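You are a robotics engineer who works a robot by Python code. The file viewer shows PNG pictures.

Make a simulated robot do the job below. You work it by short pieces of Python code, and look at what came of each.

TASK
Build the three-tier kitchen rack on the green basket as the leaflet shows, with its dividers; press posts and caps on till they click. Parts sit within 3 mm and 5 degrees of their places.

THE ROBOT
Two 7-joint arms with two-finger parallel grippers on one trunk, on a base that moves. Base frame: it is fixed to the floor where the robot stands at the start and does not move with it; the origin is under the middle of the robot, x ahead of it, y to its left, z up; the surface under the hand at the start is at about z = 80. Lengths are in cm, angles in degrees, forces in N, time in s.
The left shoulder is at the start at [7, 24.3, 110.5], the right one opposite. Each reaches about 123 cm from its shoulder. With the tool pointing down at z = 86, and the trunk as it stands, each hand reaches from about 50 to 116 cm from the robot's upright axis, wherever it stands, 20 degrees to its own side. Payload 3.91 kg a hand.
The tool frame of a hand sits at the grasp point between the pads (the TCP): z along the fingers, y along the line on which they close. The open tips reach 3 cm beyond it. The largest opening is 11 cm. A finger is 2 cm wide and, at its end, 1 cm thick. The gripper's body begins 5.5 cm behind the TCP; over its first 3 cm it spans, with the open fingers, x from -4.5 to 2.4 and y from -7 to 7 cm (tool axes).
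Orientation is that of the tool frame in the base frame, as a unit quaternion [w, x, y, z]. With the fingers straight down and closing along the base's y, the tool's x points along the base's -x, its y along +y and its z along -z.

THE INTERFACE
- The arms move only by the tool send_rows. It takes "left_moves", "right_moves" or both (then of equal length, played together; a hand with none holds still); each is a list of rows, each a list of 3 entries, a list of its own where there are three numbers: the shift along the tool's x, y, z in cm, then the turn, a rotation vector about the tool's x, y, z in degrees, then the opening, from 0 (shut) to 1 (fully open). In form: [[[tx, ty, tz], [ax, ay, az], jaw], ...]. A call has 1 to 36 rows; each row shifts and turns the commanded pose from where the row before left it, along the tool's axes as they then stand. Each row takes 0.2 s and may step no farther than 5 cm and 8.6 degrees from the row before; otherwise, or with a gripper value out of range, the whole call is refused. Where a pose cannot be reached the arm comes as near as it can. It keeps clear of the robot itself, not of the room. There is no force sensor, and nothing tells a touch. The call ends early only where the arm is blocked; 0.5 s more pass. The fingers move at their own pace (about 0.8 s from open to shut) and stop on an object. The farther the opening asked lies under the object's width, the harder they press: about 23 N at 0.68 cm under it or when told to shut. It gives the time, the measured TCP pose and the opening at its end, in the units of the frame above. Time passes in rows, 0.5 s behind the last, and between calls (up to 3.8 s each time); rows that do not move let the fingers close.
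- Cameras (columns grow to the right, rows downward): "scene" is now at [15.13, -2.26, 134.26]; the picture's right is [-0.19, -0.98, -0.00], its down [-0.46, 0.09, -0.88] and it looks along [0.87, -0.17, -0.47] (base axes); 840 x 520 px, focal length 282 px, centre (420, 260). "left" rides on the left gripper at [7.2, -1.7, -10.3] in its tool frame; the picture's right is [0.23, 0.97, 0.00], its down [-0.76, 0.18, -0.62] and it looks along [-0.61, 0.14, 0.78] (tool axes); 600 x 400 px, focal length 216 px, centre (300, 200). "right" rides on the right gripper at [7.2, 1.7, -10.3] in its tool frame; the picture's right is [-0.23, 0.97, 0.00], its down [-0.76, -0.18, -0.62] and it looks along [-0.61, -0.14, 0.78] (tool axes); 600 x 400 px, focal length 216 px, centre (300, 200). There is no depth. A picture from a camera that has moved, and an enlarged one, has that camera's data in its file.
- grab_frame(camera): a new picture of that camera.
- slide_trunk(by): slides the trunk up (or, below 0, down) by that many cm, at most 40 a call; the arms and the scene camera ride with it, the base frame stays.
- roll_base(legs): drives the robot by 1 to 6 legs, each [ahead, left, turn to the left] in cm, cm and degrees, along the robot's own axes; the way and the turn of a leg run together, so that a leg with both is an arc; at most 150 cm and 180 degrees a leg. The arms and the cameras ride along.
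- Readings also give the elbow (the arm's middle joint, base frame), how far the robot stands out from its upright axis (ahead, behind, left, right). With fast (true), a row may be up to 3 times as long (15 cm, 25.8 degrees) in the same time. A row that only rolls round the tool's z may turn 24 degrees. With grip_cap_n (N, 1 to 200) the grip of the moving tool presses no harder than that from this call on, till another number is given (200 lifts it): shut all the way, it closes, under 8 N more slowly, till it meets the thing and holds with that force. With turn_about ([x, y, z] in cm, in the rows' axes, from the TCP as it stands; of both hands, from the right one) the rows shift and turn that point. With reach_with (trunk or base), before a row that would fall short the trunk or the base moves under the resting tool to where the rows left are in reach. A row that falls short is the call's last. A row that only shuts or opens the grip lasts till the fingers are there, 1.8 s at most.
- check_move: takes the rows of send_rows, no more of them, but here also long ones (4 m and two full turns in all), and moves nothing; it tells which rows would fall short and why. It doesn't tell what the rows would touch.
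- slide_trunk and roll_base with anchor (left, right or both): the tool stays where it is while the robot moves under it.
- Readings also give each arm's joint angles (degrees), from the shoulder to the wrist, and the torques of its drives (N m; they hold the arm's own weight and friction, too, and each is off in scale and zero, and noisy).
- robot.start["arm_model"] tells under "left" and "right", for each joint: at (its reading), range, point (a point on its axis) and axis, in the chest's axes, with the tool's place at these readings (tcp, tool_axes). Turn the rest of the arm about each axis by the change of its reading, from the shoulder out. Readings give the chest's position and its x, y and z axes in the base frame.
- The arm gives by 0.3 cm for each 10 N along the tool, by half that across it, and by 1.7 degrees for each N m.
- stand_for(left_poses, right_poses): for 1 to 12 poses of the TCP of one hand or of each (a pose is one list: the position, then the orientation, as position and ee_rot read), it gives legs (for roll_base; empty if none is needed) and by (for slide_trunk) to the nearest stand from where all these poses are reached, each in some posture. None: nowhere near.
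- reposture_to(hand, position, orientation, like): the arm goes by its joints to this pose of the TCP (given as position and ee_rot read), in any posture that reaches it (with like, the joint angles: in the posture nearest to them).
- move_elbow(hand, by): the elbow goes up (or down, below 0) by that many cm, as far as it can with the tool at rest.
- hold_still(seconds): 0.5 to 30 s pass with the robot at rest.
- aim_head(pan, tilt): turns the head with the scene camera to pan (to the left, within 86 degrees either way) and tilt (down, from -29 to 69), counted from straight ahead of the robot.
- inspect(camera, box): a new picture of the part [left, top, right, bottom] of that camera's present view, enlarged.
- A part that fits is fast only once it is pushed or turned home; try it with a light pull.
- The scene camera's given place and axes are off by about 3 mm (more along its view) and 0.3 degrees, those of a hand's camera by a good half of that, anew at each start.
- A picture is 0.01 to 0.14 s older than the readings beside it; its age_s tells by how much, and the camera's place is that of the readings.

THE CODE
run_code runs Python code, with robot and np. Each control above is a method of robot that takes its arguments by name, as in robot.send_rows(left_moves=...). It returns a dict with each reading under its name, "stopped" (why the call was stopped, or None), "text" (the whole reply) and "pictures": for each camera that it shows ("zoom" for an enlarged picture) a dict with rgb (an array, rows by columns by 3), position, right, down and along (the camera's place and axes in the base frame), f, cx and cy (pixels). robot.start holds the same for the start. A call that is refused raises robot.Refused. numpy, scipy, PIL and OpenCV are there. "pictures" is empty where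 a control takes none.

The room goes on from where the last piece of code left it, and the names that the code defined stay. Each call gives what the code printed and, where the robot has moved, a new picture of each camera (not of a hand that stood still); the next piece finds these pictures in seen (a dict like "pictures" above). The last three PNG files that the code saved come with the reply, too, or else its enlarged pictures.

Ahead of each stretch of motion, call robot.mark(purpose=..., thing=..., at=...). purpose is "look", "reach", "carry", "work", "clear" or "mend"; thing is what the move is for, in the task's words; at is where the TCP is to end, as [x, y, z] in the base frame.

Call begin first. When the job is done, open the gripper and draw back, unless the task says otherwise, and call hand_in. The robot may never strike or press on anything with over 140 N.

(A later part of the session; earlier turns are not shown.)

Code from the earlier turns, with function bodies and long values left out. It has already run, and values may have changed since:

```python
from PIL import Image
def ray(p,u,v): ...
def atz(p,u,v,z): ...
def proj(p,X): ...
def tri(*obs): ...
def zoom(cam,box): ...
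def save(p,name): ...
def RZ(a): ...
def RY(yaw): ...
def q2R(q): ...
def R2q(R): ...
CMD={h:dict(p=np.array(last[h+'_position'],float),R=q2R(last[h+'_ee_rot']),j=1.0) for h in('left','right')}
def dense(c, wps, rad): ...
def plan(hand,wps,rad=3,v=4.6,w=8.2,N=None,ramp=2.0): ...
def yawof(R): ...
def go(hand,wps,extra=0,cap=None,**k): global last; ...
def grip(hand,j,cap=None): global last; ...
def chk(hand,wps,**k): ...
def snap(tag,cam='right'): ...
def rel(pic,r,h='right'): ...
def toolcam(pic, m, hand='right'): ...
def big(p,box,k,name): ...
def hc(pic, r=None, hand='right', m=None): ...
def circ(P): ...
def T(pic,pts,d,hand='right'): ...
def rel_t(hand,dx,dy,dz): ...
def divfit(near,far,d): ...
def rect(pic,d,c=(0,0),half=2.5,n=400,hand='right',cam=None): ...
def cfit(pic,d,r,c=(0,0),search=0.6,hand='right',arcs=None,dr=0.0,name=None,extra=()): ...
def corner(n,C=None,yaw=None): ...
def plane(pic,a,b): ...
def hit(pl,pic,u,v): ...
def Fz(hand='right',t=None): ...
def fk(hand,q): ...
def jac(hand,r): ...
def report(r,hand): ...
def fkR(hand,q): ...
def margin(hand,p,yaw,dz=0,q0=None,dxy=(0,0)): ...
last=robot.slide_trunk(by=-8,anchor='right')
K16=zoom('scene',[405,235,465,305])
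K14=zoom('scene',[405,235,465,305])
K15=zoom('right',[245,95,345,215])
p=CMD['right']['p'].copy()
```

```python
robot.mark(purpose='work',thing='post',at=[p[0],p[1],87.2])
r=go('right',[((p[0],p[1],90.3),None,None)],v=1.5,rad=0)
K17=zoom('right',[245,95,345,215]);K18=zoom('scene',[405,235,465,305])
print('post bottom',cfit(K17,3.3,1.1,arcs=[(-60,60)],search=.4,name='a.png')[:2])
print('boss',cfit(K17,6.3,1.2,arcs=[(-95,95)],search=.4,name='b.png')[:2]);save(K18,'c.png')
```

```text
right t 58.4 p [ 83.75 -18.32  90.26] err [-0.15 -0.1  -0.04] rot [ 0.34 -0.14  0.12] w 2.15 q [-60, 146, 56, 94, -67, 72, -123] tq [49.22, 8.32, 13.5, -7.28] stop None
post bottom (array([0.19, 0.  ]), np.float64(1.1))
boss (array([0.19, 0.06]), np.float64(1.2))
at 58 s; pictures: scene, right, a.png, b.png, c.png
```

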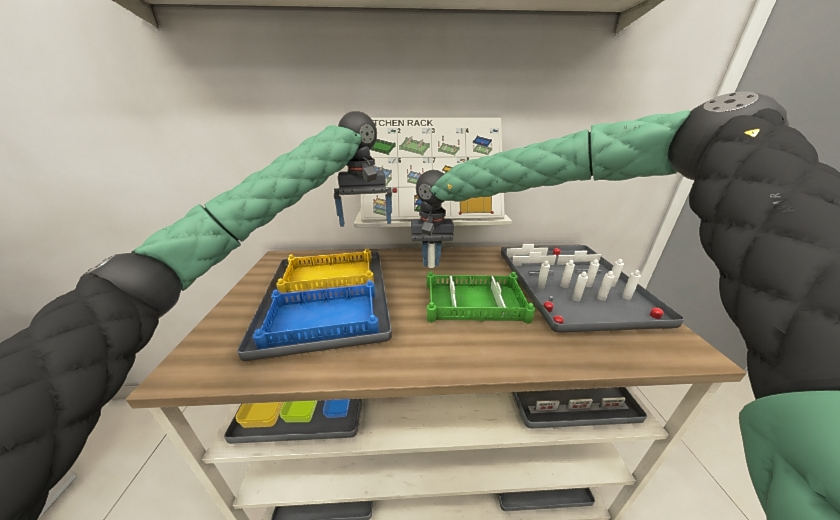

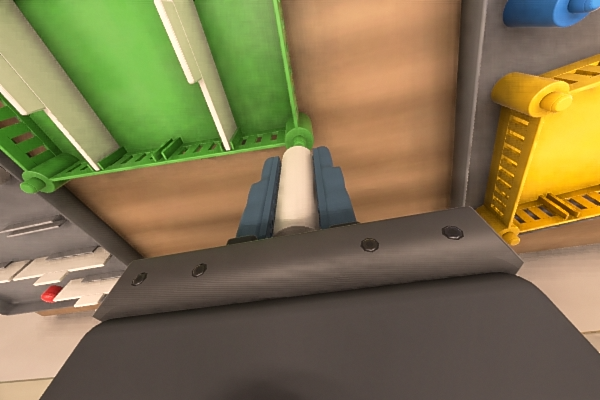

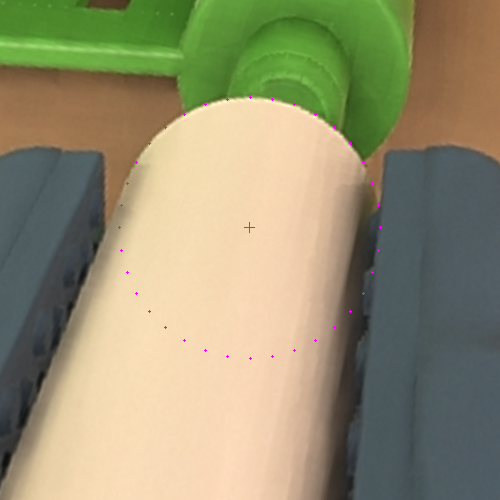

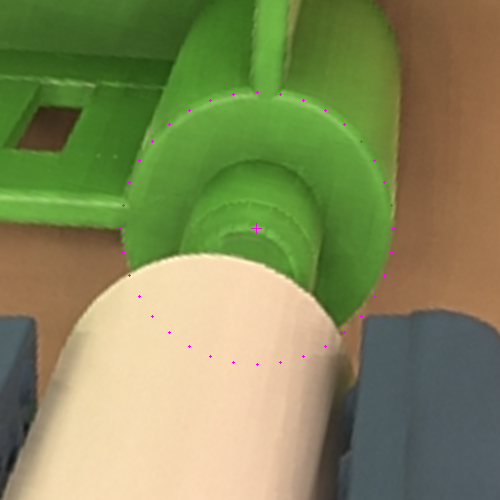

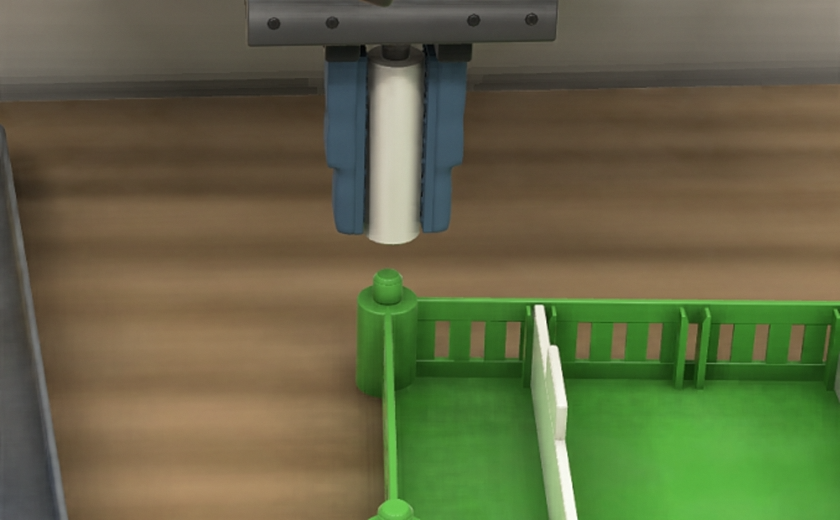

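```python
t0=50
q=(p[0],p[1]+0.06)
for z in (87.9,87.5,87.0,83.9):
    r=go('right',[((*q,z),None,None)],v=0.9,rad=0);print(Fz())
K14=zoom('scene',[405,235,465,305]);K15=zoom('right',[245,95,345,215])
big(K14,(320,230,440,330),5,'a.png');save(K14,'b.png');save(K15,'c.png')
```

```text
right t 59.8 p [ 83.83 -18.05  87.98] err [-0.07  0.11  0.08] rot [ 0.22 -0.13  0.12] w 2.15 q [-62, 146, 55, 95, -68, 71, -123] tq [50.93, 8.56, 13.42, -6.31] stop None
-1.2
right t 60.5 p [ 83.88 -18.26  87.53] err [-0.02 -0.1   0.03] rot [ 0.34 -0.02  0.12] w 2.15 q [-62, 146, 55, 95, -68, 71, -123] tq [49.85, 7.55, 11.24, -7.15] stop None
0.2
right t 61.1 p [ 83.82 -18.18  87.27] err [-0.08 -0.02  0.27] rot [ 0.22 -0.13  0.  ] w 2.15 q [-62, 146, 55, 95, -68, 70, -123] tq [42.22, 8.19, 8.14, -5.47] stop None
10.1
right t 63.0 p [ 84.34 -18.18  87.22] err [ 0.44 -0.02  3.32] rot [ 0.34 -0.14  0.  ] w 2.15 q [-62, 146, 55, 94, -68, 70, -123] tq [45.25, 8.09, 8.92, -2.1] stop stopped in row 6 (right hand): the arm was blocked; the commanded pose is now the measured one
  !! stopped in row 6 (right hand): the arm was blocked; the commanded pose is now the measured one
clock: 63.0
left_position: [86.7, -1.05, 102.57]
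left_ee_rot: [-0.002, 0.0, 1.0, 0.001]
left_gripper_width: 11.0
left_joint angles: [87.2, 16.5, -62.3, 79.5, 81.3, -115.7, 60.3]
left_joint torques: [54.55, -1.76, 18.72, 3.32, 0.14, 0.0, 0.35]
left_elbow: [59.69, 36.21, 101.34]
right_position: [84.34, -18.18, 87.22]
right_ee_rot: [0.001, 0.068, 0.998, 0.003]
right_gripper_width: 2.15
right_joint angles: [-62.2, 146.1, 54.7, 94.1, -67.9, 70.3, -123.0]
right_joint torques: [45.25, 8.09, 8.92, -2.1, 0.45, 0.66, -0.37]
right_elbow: [49.21, -52.26, 122.39]
right joints allow a turn about the tool's z of: [290.0, -50.0]
trunk travel left (down, up): [-47.0, 47.0]
robot x, y, heading: [-0.11, -0.39, -0.1]
stands out: [93.1, 27.0, 46.1, 62.0]
chest position: [1.12, -0.18, 102.23]
chest axes: [[0.9999, 0.0005, -0.0118], [-0.0005, 1.0, 0.0013], [0.0118, -0.0013, 0.9999]]
head pan, tilt: [-10.9, 27.4]
stopped in row 6 (right hand): the arm was blocked; the commanded pose is now the measured one
6.1
at 63 s; pictures: scene, right, a.png, b.png, c.png
```

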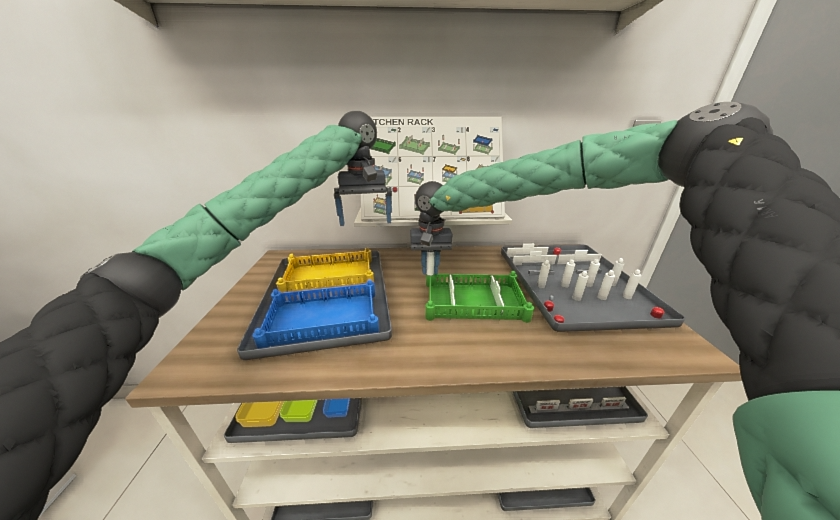

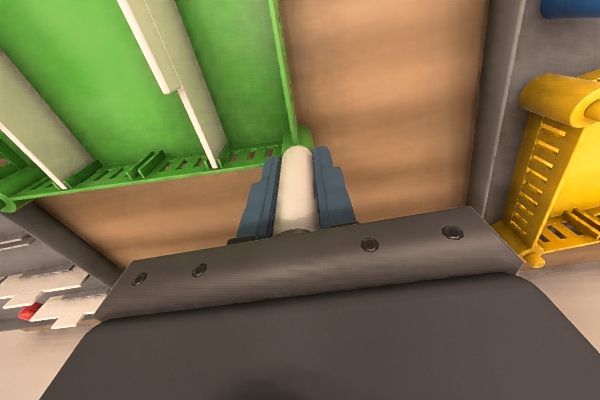

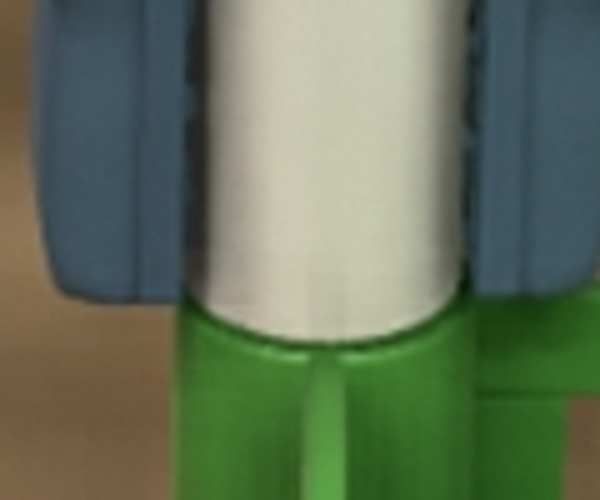

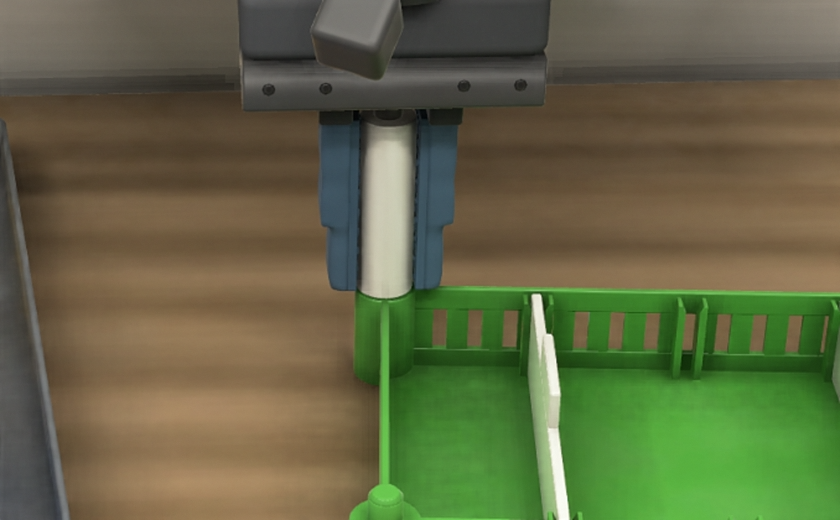

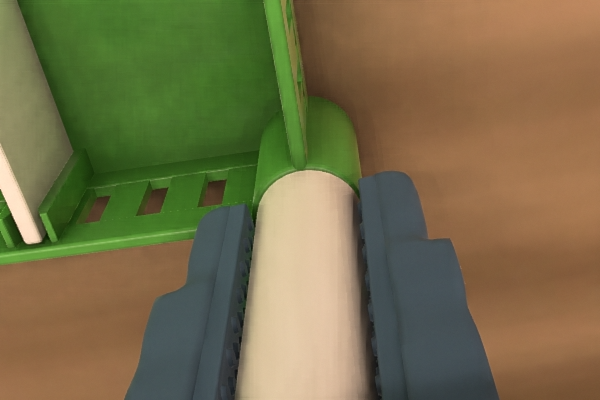

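```python
def rebase(hand):
    CMD[hand]['p']=np.array(last[hand+'_position'],float);CMD[hand]['R']=q2R(last[hand+'_ee_rot'])
rebase('right');CMD['right']['p'][2]=87.1
p=CMD['right']['p'].copy()
r=go('right',[((p[0],p[1],87.42),None,None)],v=0.5,rad=0);print(Fz())
K16=zoom('scene',[405,235,465,305]);K15=zoom('right',[245,95,345,215])
big(K16,(320,230,440,330),5,'a.png');save(K16,'b.png');save(K15,'c.png')
```

```text
right t 63.8 p [ 83.95 -18.34  87.28] err [-0.39 -0.16 -0.14] rot [0. 0. 0.] w 2.15 q [-62, 146, 55, 94, -68, 70, -123] tq [50.85, 6.06, 12.19, -5.8] stop None
-1.1
at 64 s; pictures: scene, a.png, b.png, c.png
```

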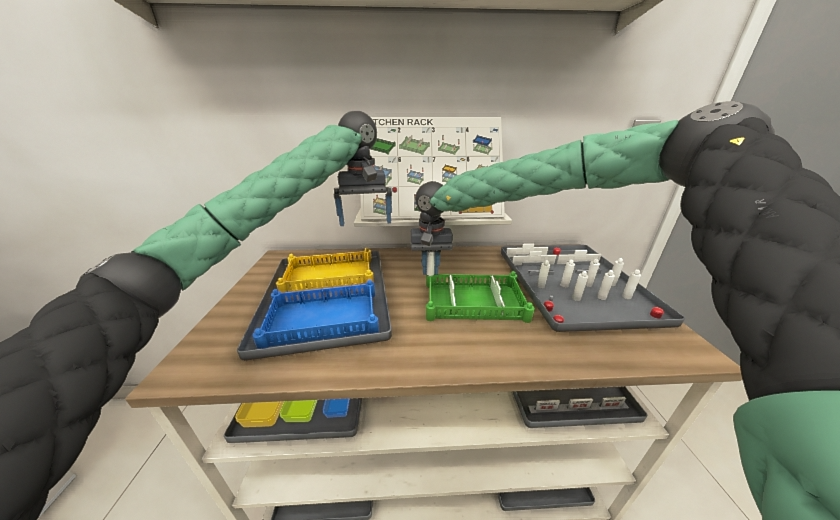

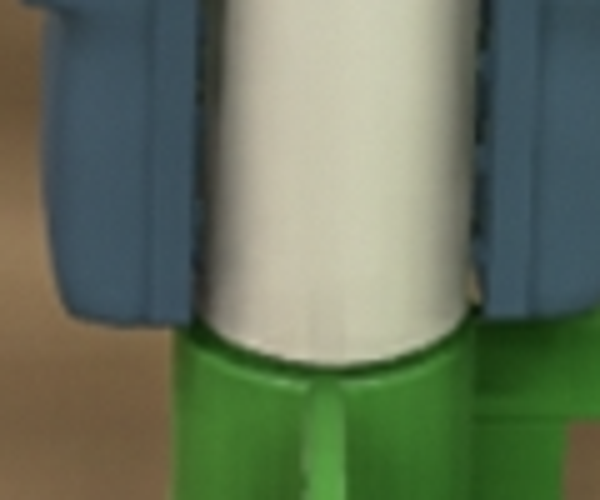

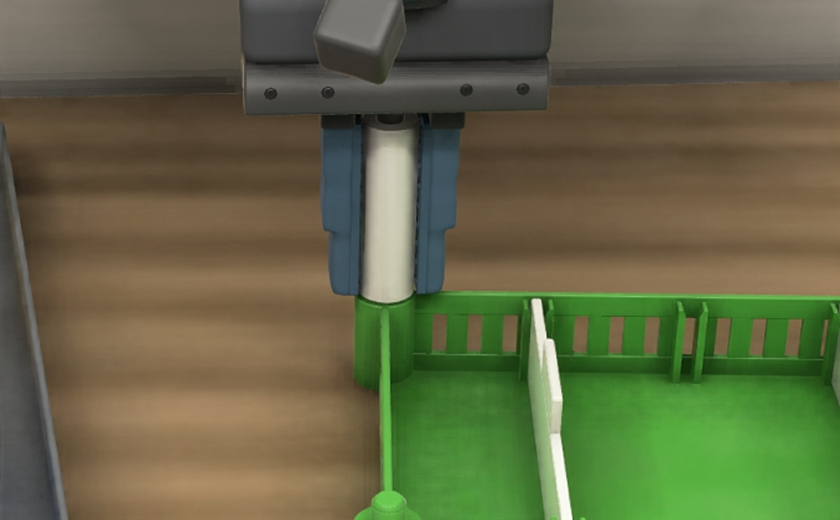

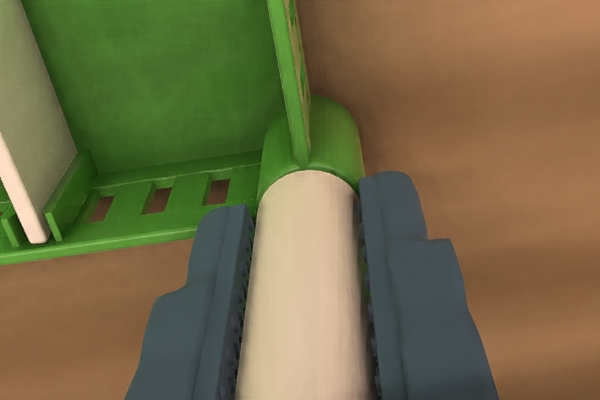

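```python
r=go('right',[((p[0],p[1],87.62),None,None)],v=0.5,rad=0);print(Fz())
K17=zoom('scene',[405,235,465,305]);K18=zoom('right',[245,95,345,215])
big(K17,(320,230,440,330),5,'a.png');save(K17,'b.png');save(K18,'c.png')
```

```text
right t 64.4 p [ 83.98 -18.29  87.49] err [-0.36 -0.11 -0.13] rot [0. 0. 0.] w 2.15 q [-62, 146, 55, 94, -68, 70, -123] tq [49.85, 8.53, 13.36, -7.07] stop None
0.2
at 64 s; pictures: scene, a.png, b.png, c.png
```

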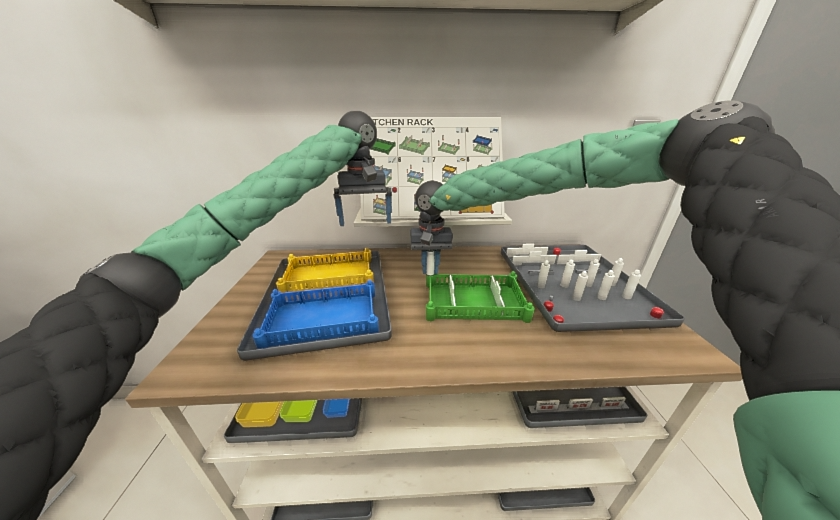

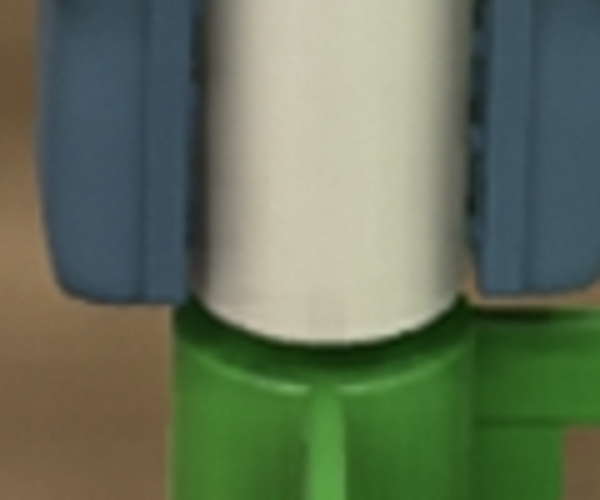

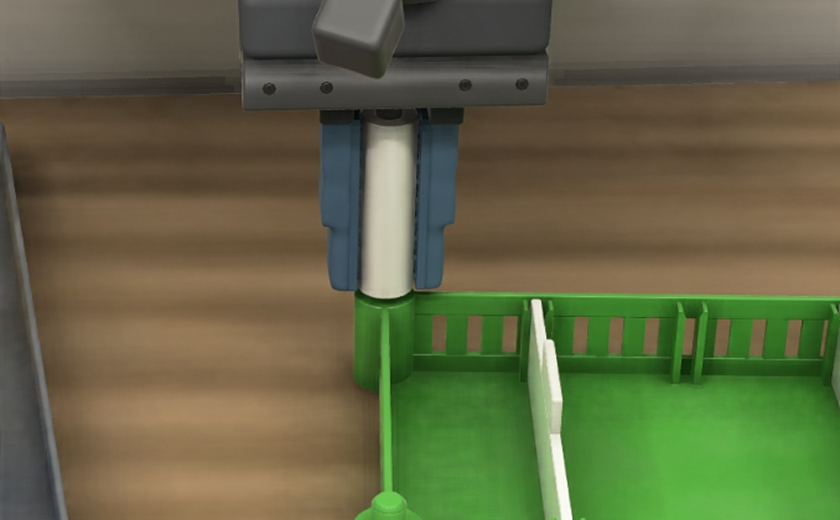

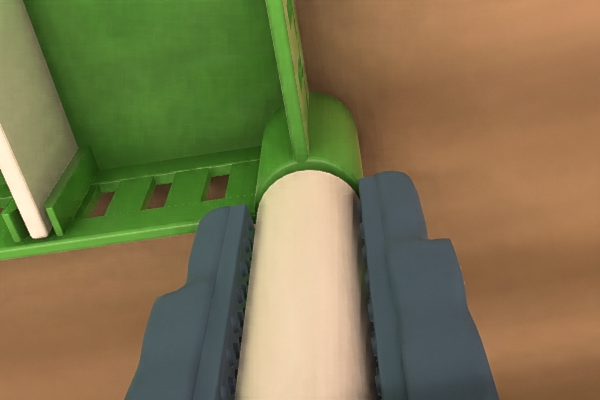

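```python
CMD['right']['p']=CMD['right']['p']+np.array([-0.37,-0.13,-0.13]);p=CMD['right']['p'].copy()
r=go('right',[((p[0],p[1],88.3),None,None)],v=0.6,rad=0);print(Fz())
K17=zoom('scene',[405,235,465,305])
r=go('right',[((p[0],p[1],89.8),None,None)],v=1,rad=0);print(Fz())
K18=zoom('right',[245,95,345,215])
print('post bottom',cfit(K18,3.3,1.1,arcs=[(-60,60)],search=.4)[:2])
print('boss',cfit(K18,5.85,1.2,arcs=[(-95,95)],search=.4,name='b.png')[:2]);save(K17,'c.png')
```

```text
right t 65.8 p [ 84.01 -18.21  88.35] err [0.04 0.1  0.05] rot [-0.11  0.12  0.11] w 2.15 q [-61, 146, 55, 94, -67, 71, -123] tq [50.33, 5.77, 12.47, -6.03] stop None
-0.4
right t 67.1 p [ 84.06 -18.12  89.69] err [ 0.09  0.19 -0.11] rot [-0.11  0.12  0.11] w 2.15 q [-61, 146, 56, 94, -67, 72, -123] tq [48.59, 7.37, 12.38, -7.42] stop None
1.8
post bottom (array([ 0.19, -0.02]), np.float64(1.1))
boss (array([ 0.18, -0.04]), np.float64(1.2))
at 67 s; pictures: scene, right, b.png, c.png
```

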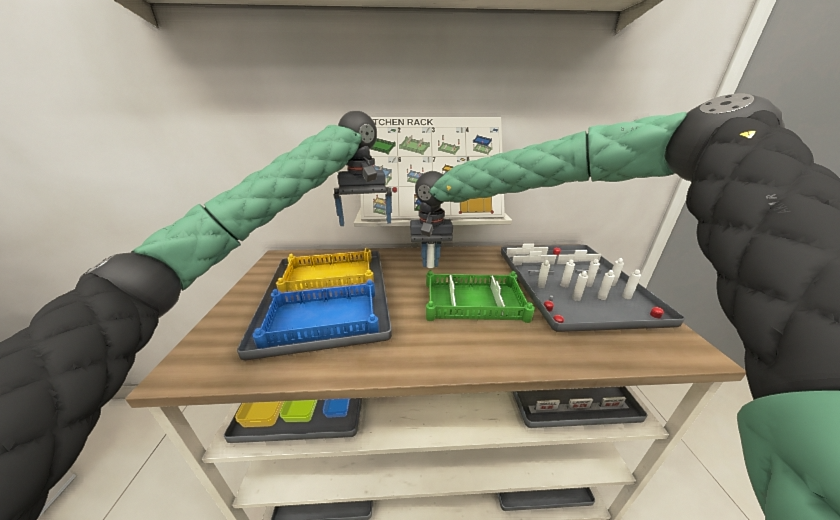

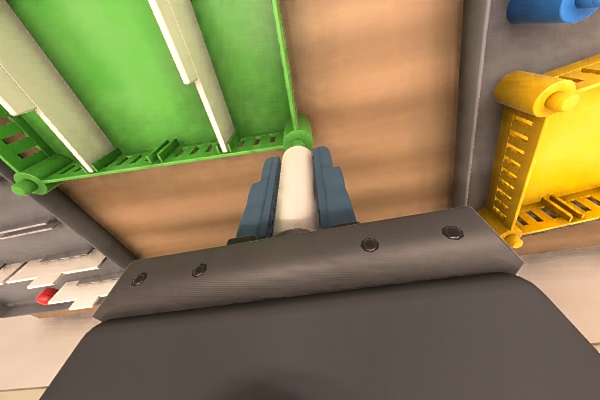

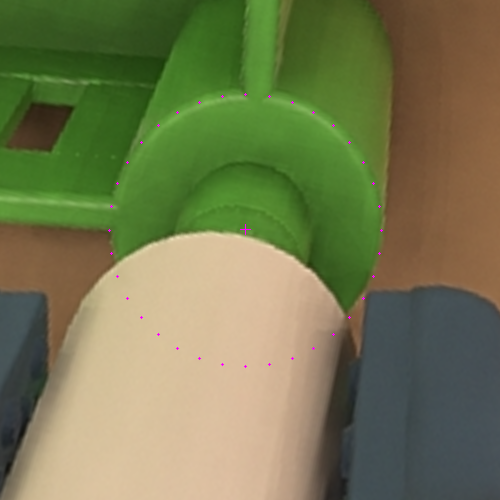

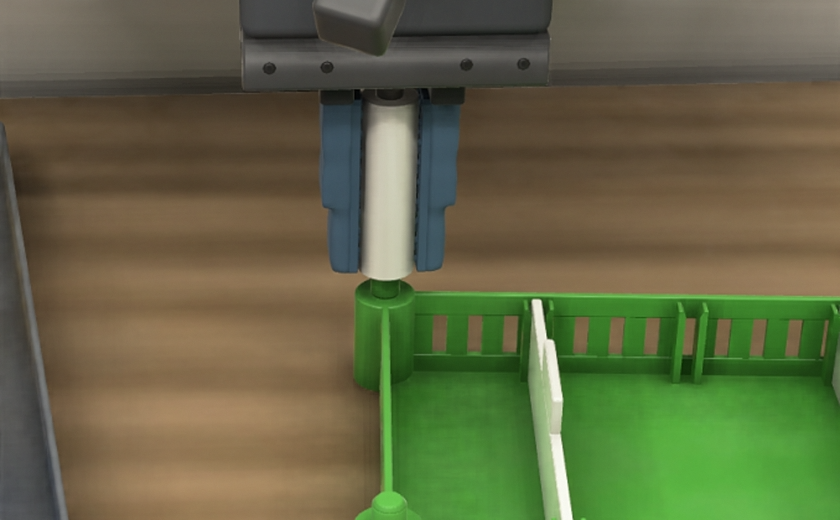

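```python
def joint_pics(c3):
    uv=proj(seen_scene(),c3);s=zoom('scene',[uv[0]-35,uv[1]-22,uv[0]+35,uv[1]+22]);uv=proj(s,c3)
    a=np.array(Image.fromarray(s['rgb']).crop((int(uv[0])-40,int(uv[1])-35,int(uv[0])+40,int(uv[1])+35)).resize((320,280),Image.BICUBIC))
    h=zoom('right',[275,125,320,160]);b=np.array(Image.fromarray(h['rgb']).resize((320,213),Image.BICUBIC))
    return np.vstack([a,b]),s,h
def seen_scene(): return robot.grab_frame(camera='scene')['pictures']['scene']
ims=[];JP=[]
q=(p[0],p[1]+0.06)
for z in (87.4,87.0,86.6,86.2):
    r=go('right',[((*q,z),None,None)],v=0.9,rad=0);print(Fz())
    im,s,h=joint_pics((84.0,-18.2,84.05));ims.append(im);JP.append((s,h))
save(np.hstack(ims),'a.png')
```

```text
right t 68.3 p [ 84.01 -18.21  87.42] err [0.04 0.04 0.02] rot [0.01 0.11 0.11] w 2.15 q [-62, 146, 55, 94, -68, 70, -123] tq [50.51, 7.19, 13.01, -6.87] stop None
-0.7
right t 69.0 p [ 83.91 -18.08  87.22] err [-0.06  0.17  0.22] rot [-0.11  0.12  0.23] w 2.15 q [-62, 146, 55, 94, -68, 70, -123] tq [46.2, 6.23, 10.45, -8.17] stop None
4.9
right t 69.6 p [ 83.91 -18.08  87.21] err [-0.06  0.17  0.61] rot [-0.11  0.01  0.11] w 2.15 q [-62, 146, 54, 94, -68, 70, -123] tq [38.91, 6.49, 4.1, -4.78] stop None
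14.4
right t 70.2 p [ 83.92 -18.07  87.21] err [-0.05  0.18  1.01] rot [-0.12 -0.11  0.11] w 2.15 q [-62, 146, 54, 94, -68, 70, -123] tq [32.87, 8.23, 2.1, -3.32] stop None
22.3
at 70 s; pictures: scene, right, a.png
```

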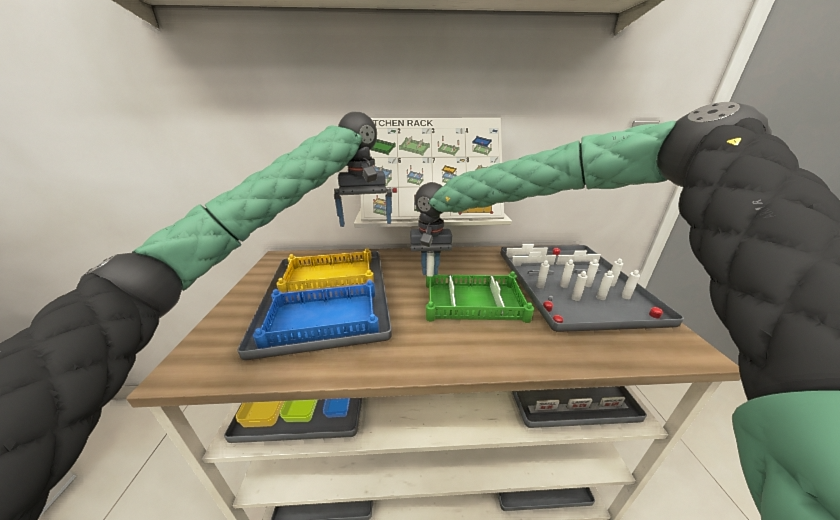

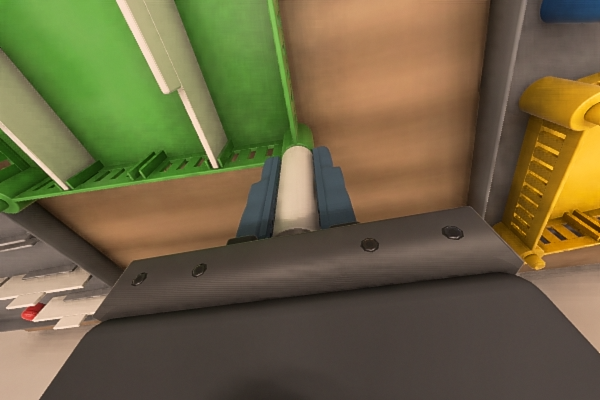

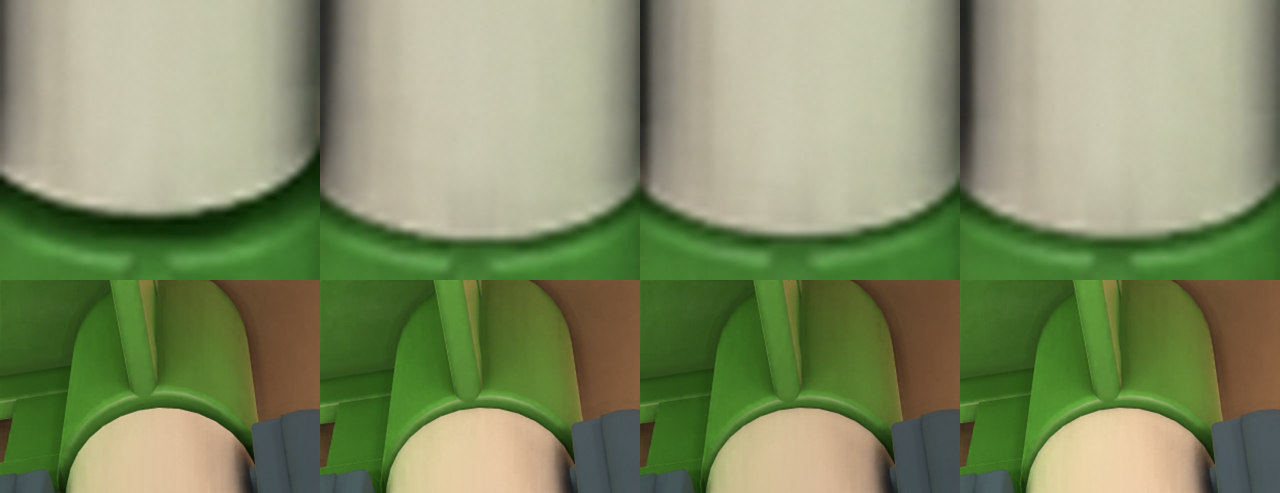

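```python
for z in (85.8,85.4):
    r=go('right',[((*q,z),None,None)],v=0.9,rad=0);print(Fz())
    im,s,h=joint_pics((84.0,-18.2,84.05));ims.append(im);JP.append((s,h))
save(np.hstack(ims[2:]),'a.png');save(JP[3][1],'b.png');save(JP[5][1],'c.png')
```

```text
right t 70.8 p [ 83.93 -18.07  87.21] err [-0.04  0.18  1.41] rot [-0.23  0.02  0.11] w 2.15 q [-62, 146, 54, 94, -68, 70, -123] tq [26.83, 8.52, 0.79, -2.26] stop None
30.1
right t 71.4 p [ 83.94 -18.06  87.21] err [-0.03  0.19  1.81] rot [-0.23  0.02  0.11] w 2.15 q [-62, 146, 54, 94, -68, 70, -123] tq [21.23, 10.45, -1.65, -2.37] stop None
37.4
at 71 s; pictures: scene, a.png, b.png, c.png
```

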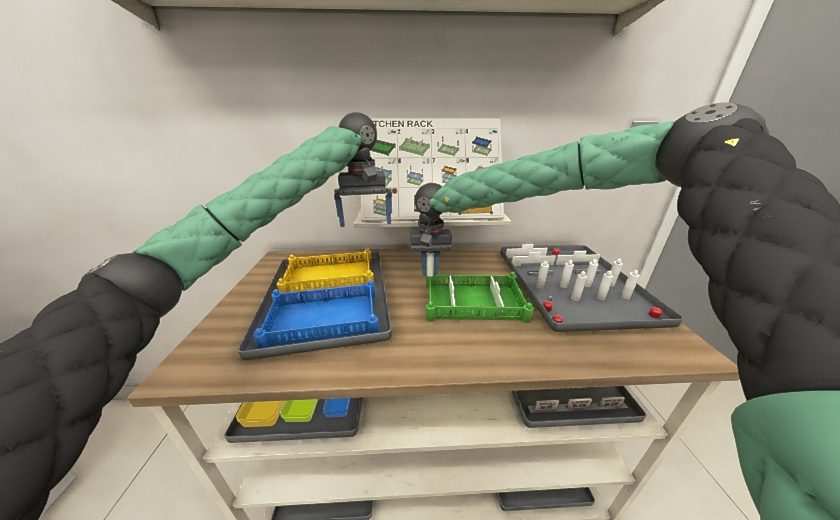

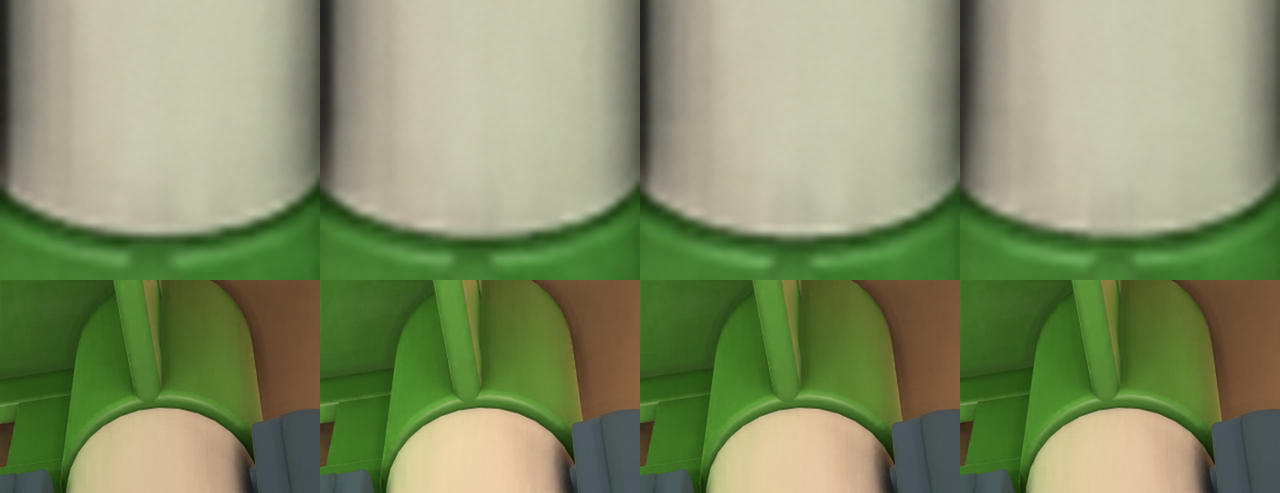

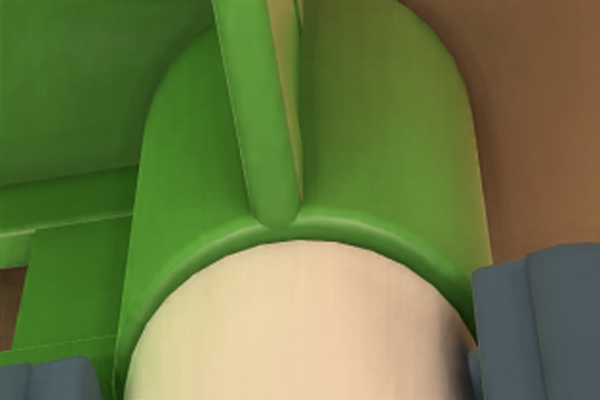

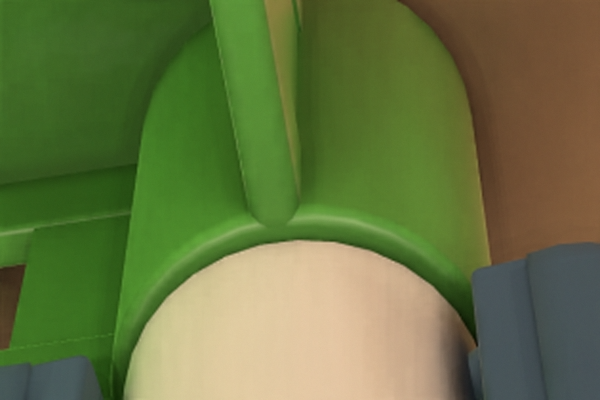

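```python
for z in (86.4,87.0):
    r=go('right',[((*q,z),None,None)],v=0.9,rad=0);print(Fz())
    im,s,h=joint_pics((84.0,-18.2,84.05));ims.append(im);JP.append((s,h))
r=grip('right',0.27)
im,s,h=joint_pics((84.0,-18.2,84.05));ims.append(im);JP.append((s,h))
save(np.hstack(ims[5:]),'a.png');save(JP[-2][1],'b.png');save(JP[-1][1],'c.png')
```

```text
right t 72.2 p [ 84.03 -18.08  87.18] err [0.06 0.17 0.78] rot [-0.23  0.02  0.11] w 2.15 q [-63, 146, 55, 94, -68, 71, -123] tq [37.55, 6.61, 5.92, -6.03] stop None
16.2
right t 73.0 p [ 84.05 -18.08  87.18] err [0.08 0.17 0.18] rot [-0.11  0.01  0.11] w 2.15 q [-62, 146, 55, 94, -68, 70, -123] tq [46.69, 7.46, 9.93, -6.21] stop None
4.3
right t 73.5 p [ 84.   -18.04  87.19] err [0.03 0.21 0.19] rot [-0.12 -0.11  0.23] w 2.96 q [-62, 146, 55, 94, -68, 70, -123] tq [47.0, 5.79, 11.41, -6.06] stop None
at 74 s; pictures: scene, right, a.png, b.png, c.png
```

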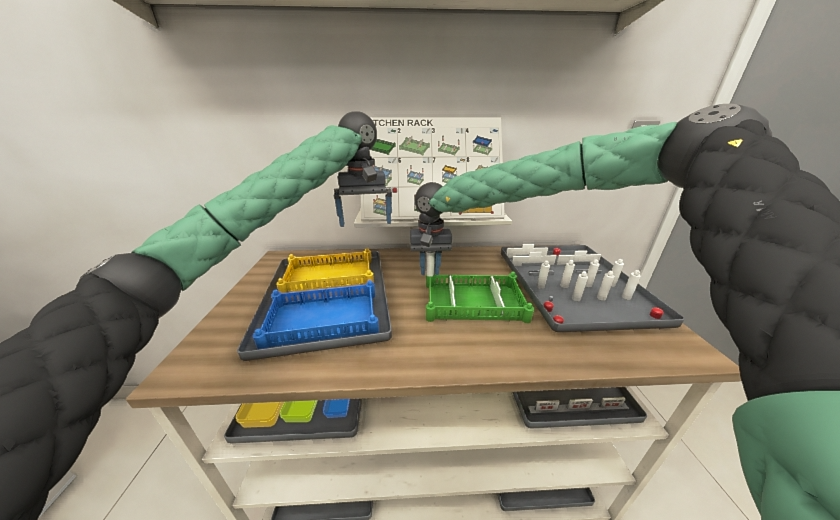

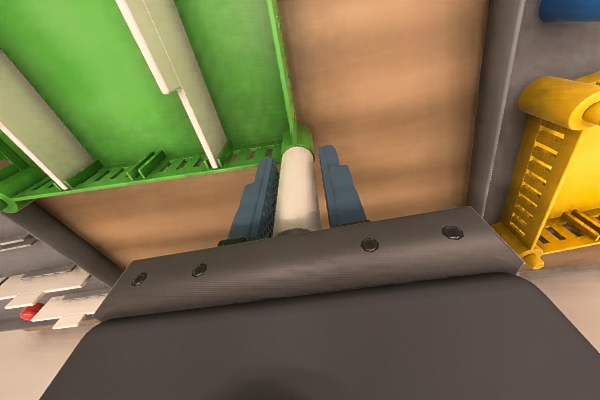

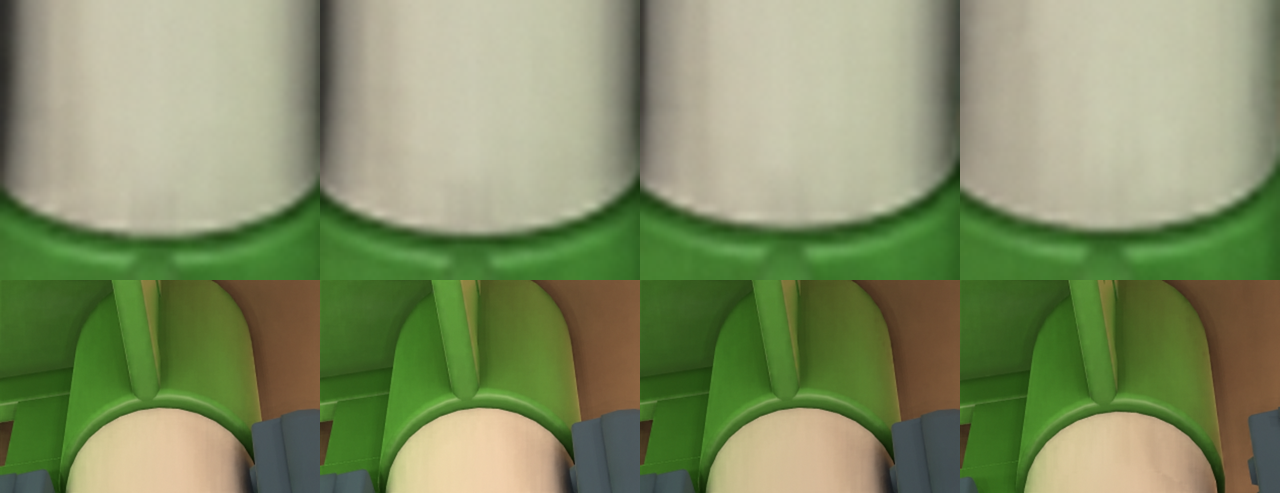

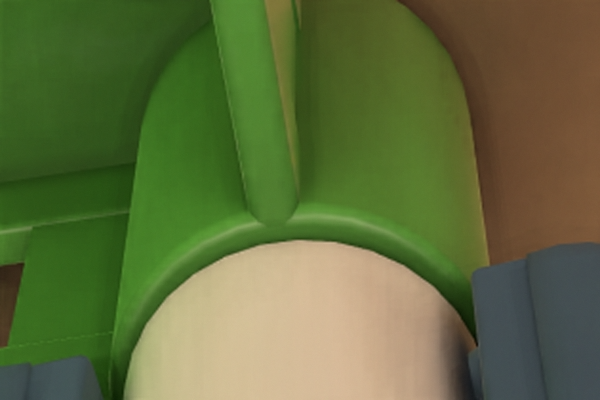

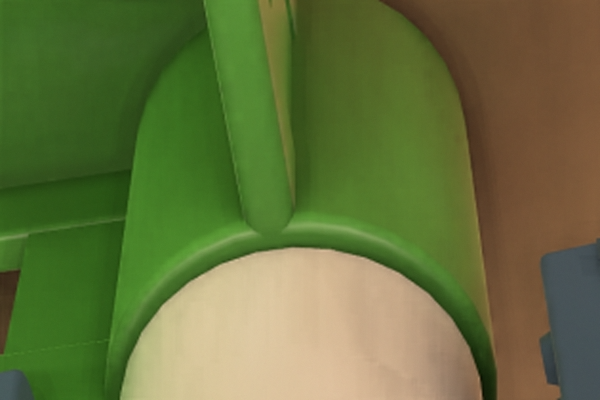

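```python
r=go('right',[((*q,87.5),None,None)],v=0.9,rad=0)
im0,s,h=joint_pics((84.0,-18.2,84.05));save(h,'b.png')
r=grip('right',0,cap=1)
im1,s,h=joint_pics((84.0,-18.2,84.05))
r=go('right',[((*q,87.9),None,None)],v=0.5,rad=0)
im2,s,h=joint_pics((84.0,-18.2,84.05))
save(np.hstack([im0,im1,im2]),'a.png');save(zoom('scene',[405,235,465,305]),'c.png')
```

```text
right t 74.5 p [ 84.   -18.19  87.61] err [0.03 0.06 0.11] rot [-0.01 -0.11  0.23] w 2.96 q [-62, 146, 55, 94, -68, 71, -123] tq [50.72, 7.15, 11.87, -7.41] stop None
right t 76.4 p [ 84.02 -18.21  87.61] err [0.05 0.04 0.11] rot [-0.44  0.26  0.11] w 2.21 q [-62, 146, 55, 94, -68, 71, -123] tq [47.33, 8.69, 11.78, -5.5] stop None
right t 77.3 p [ 84.13 -18.26  87.82] err [ 0.16 -0.01 -0.08] rot [-0.33  0.25  0.11] w 2.21 q [-62, 146, 55, 94, -68, 71, -123] tq [50.07, 7.6, 11.69, -5.39] stop None
at 77 s; pictures: scene, right, b.png, a.png, c.png
```

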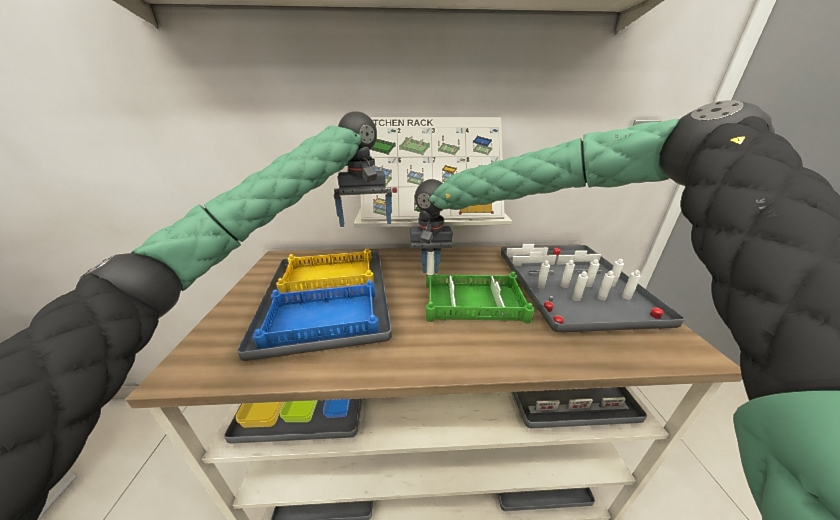

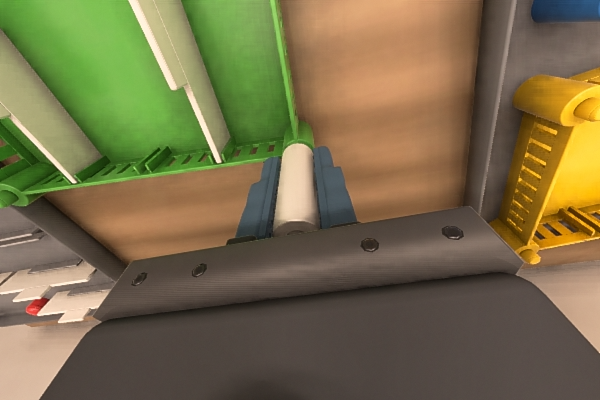

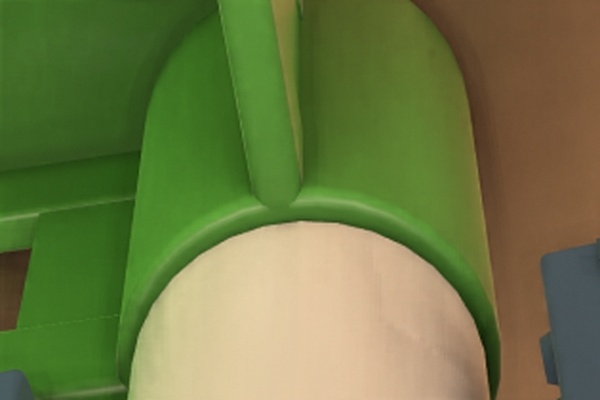

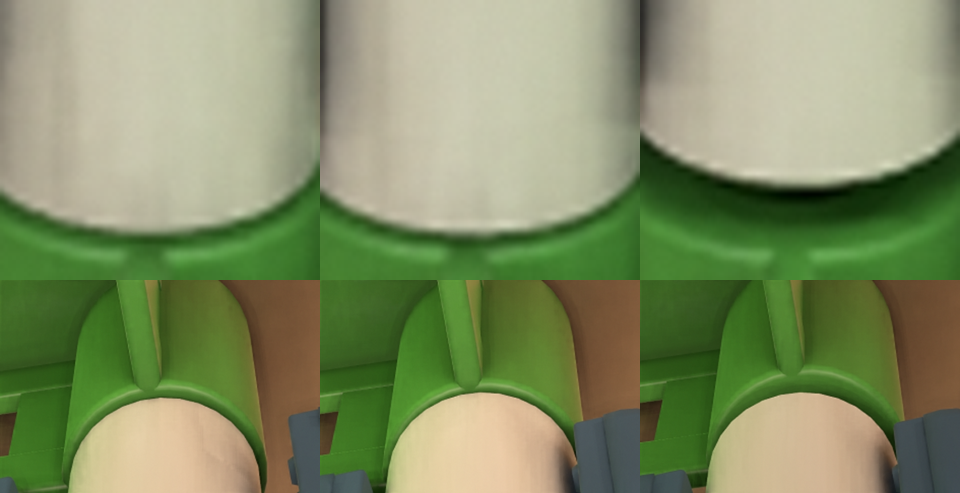

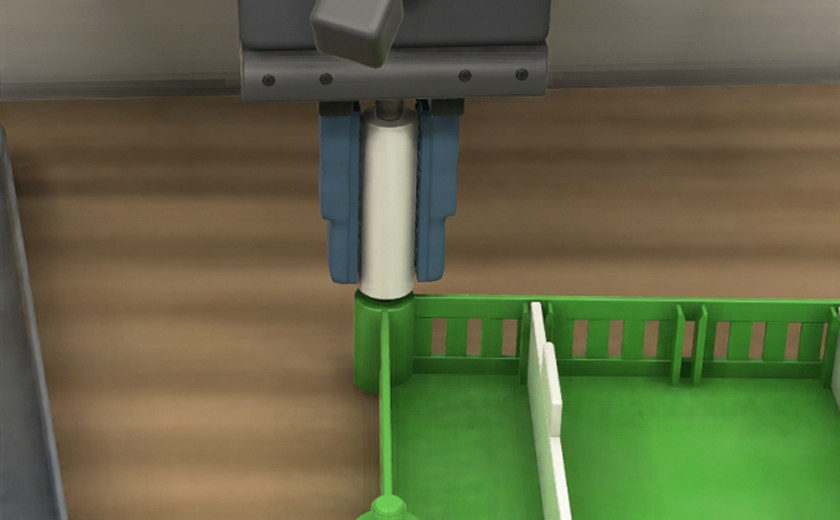

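```python
q=(p[0],p[1]+0.06)
r=go('right',[((*q,92.8),None,None)],v=2.5,rad=0,cap=2)
K18=zoom('right',[245,95,345,215])
print('post bottom',cfit(K18,3.7,1.1,arcs=[(-60,60)],search=.4,name='a.png')[:2])
print('boss',cfit(K18,8.85,1.2,arcs=[(-95,95)],search=.4,name='b.png')[:2])
print('shoulder',cfit(zoom('right',[260,190,340,250]),-3.75,1.1,arcs=[(-60,60)],search=.4,name='c.png')[:2])
```

```text
right t 78.7 p [ 84.17 -18.2   92.74] err [ 0.2   0.05 -0.06] rot [-0.33  0.25  0.11] w 2.21 q [-59, 146, 56, 93, -65, 75, -124] tq [50.46, 7.69, 10.98, -7.35] stop None
post bottom (array([ 0.19, -0.02]), np.float64(1.1))
boss (array([0.31, 0.06]), np.float64(1.2))
shoulder (array([ 0.  , -0.01]), np.float64(1.1))
at 79 s; pictures: scene, right, a.png, b.png, c.png
```

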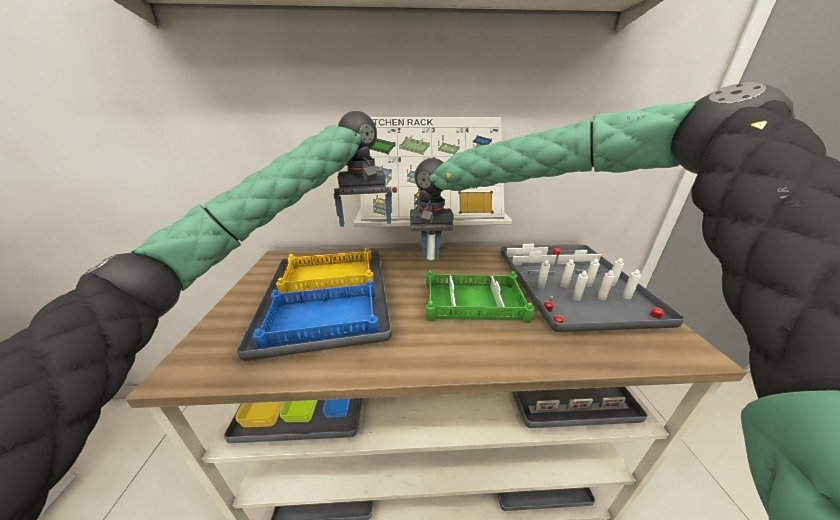

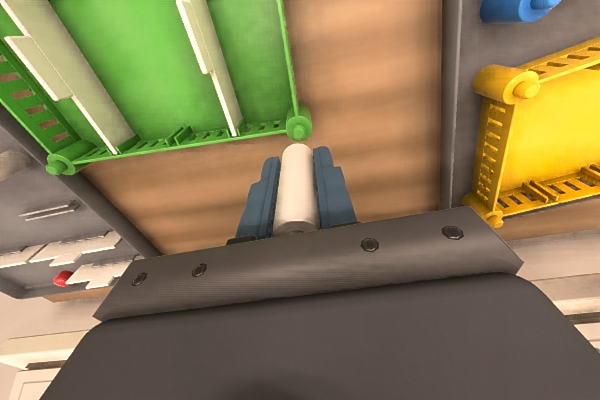

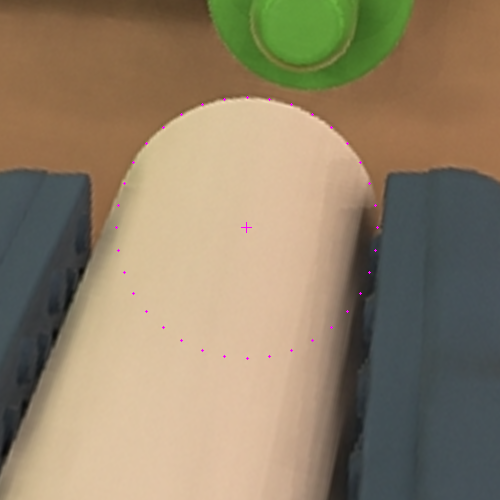

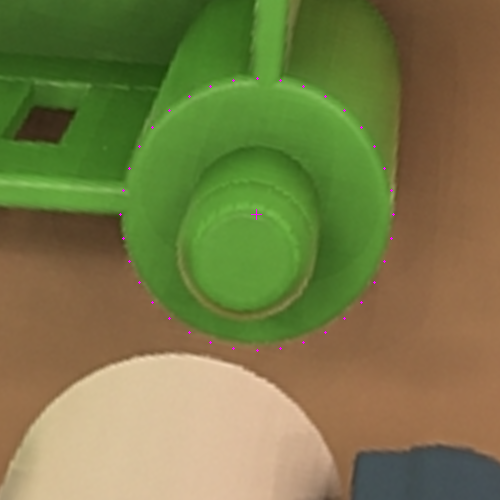

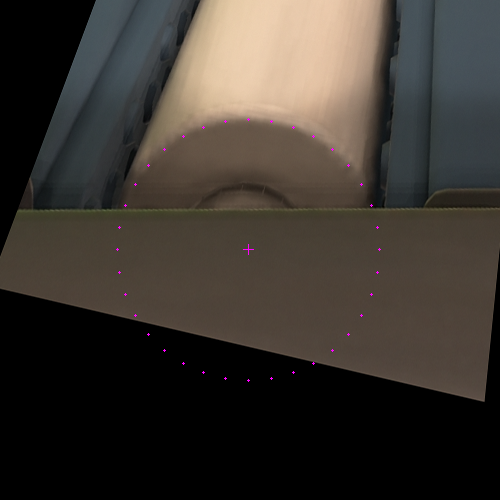

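```python
t=rel_t('right',0.05,0.05,0);q=(t[0],t[1])
r=go('right',[((*q,89.3),None,None)],v=2.5,rad=0)
r=go('right',[((*q,86.8),None,None)],v=0.7,rad=0);print(Fz())
im0,s,h=joint_pics((84.0,-18.2,84.05))
r=go('right',[((*q,87.6),None,None)],v=0.5,rad=0);print(Fz())
im2,s,h=joint_pics((84.0,-18.2,84.05))
save(np.hstack([im0,im2]),'a.png');save(zoom('scene',[405,235,465,305]),'c.png')
```

```text
right t 79.8 p [ 83.95 -18.21  89.46] err [ 0.02 -0.02  0.16] rot [-0.33  0.25  0.11] w 2.21 q [-61, 146, 55, 94, -67, 72, -123] tq [49.92, 6.36, 11.67, -4.46] stop None
right t 81.1 p [ 84.02 -18.09  87.12] err [0.09 0.1  0.32] rot [-0.33  0.25  0.11] w 2.21 q [-62, 146, 55, 94, -68, 71, -123] tq [42.62, 7.82, 6.83, -5.06] stop None
9.6
right t 82.3 p [ 83.89 -18.1   87.65] err [-0.04  0.09  0.05] rot [-0.33  0.25  0.11] w 2.21 q [-62, 146, 55, 94, -68, 71, -123] tq [50.17, 6.37, 13.02, -7.09] stop None
-0.2
at 82 s; pictures: scene, right, a.png, c.png
```

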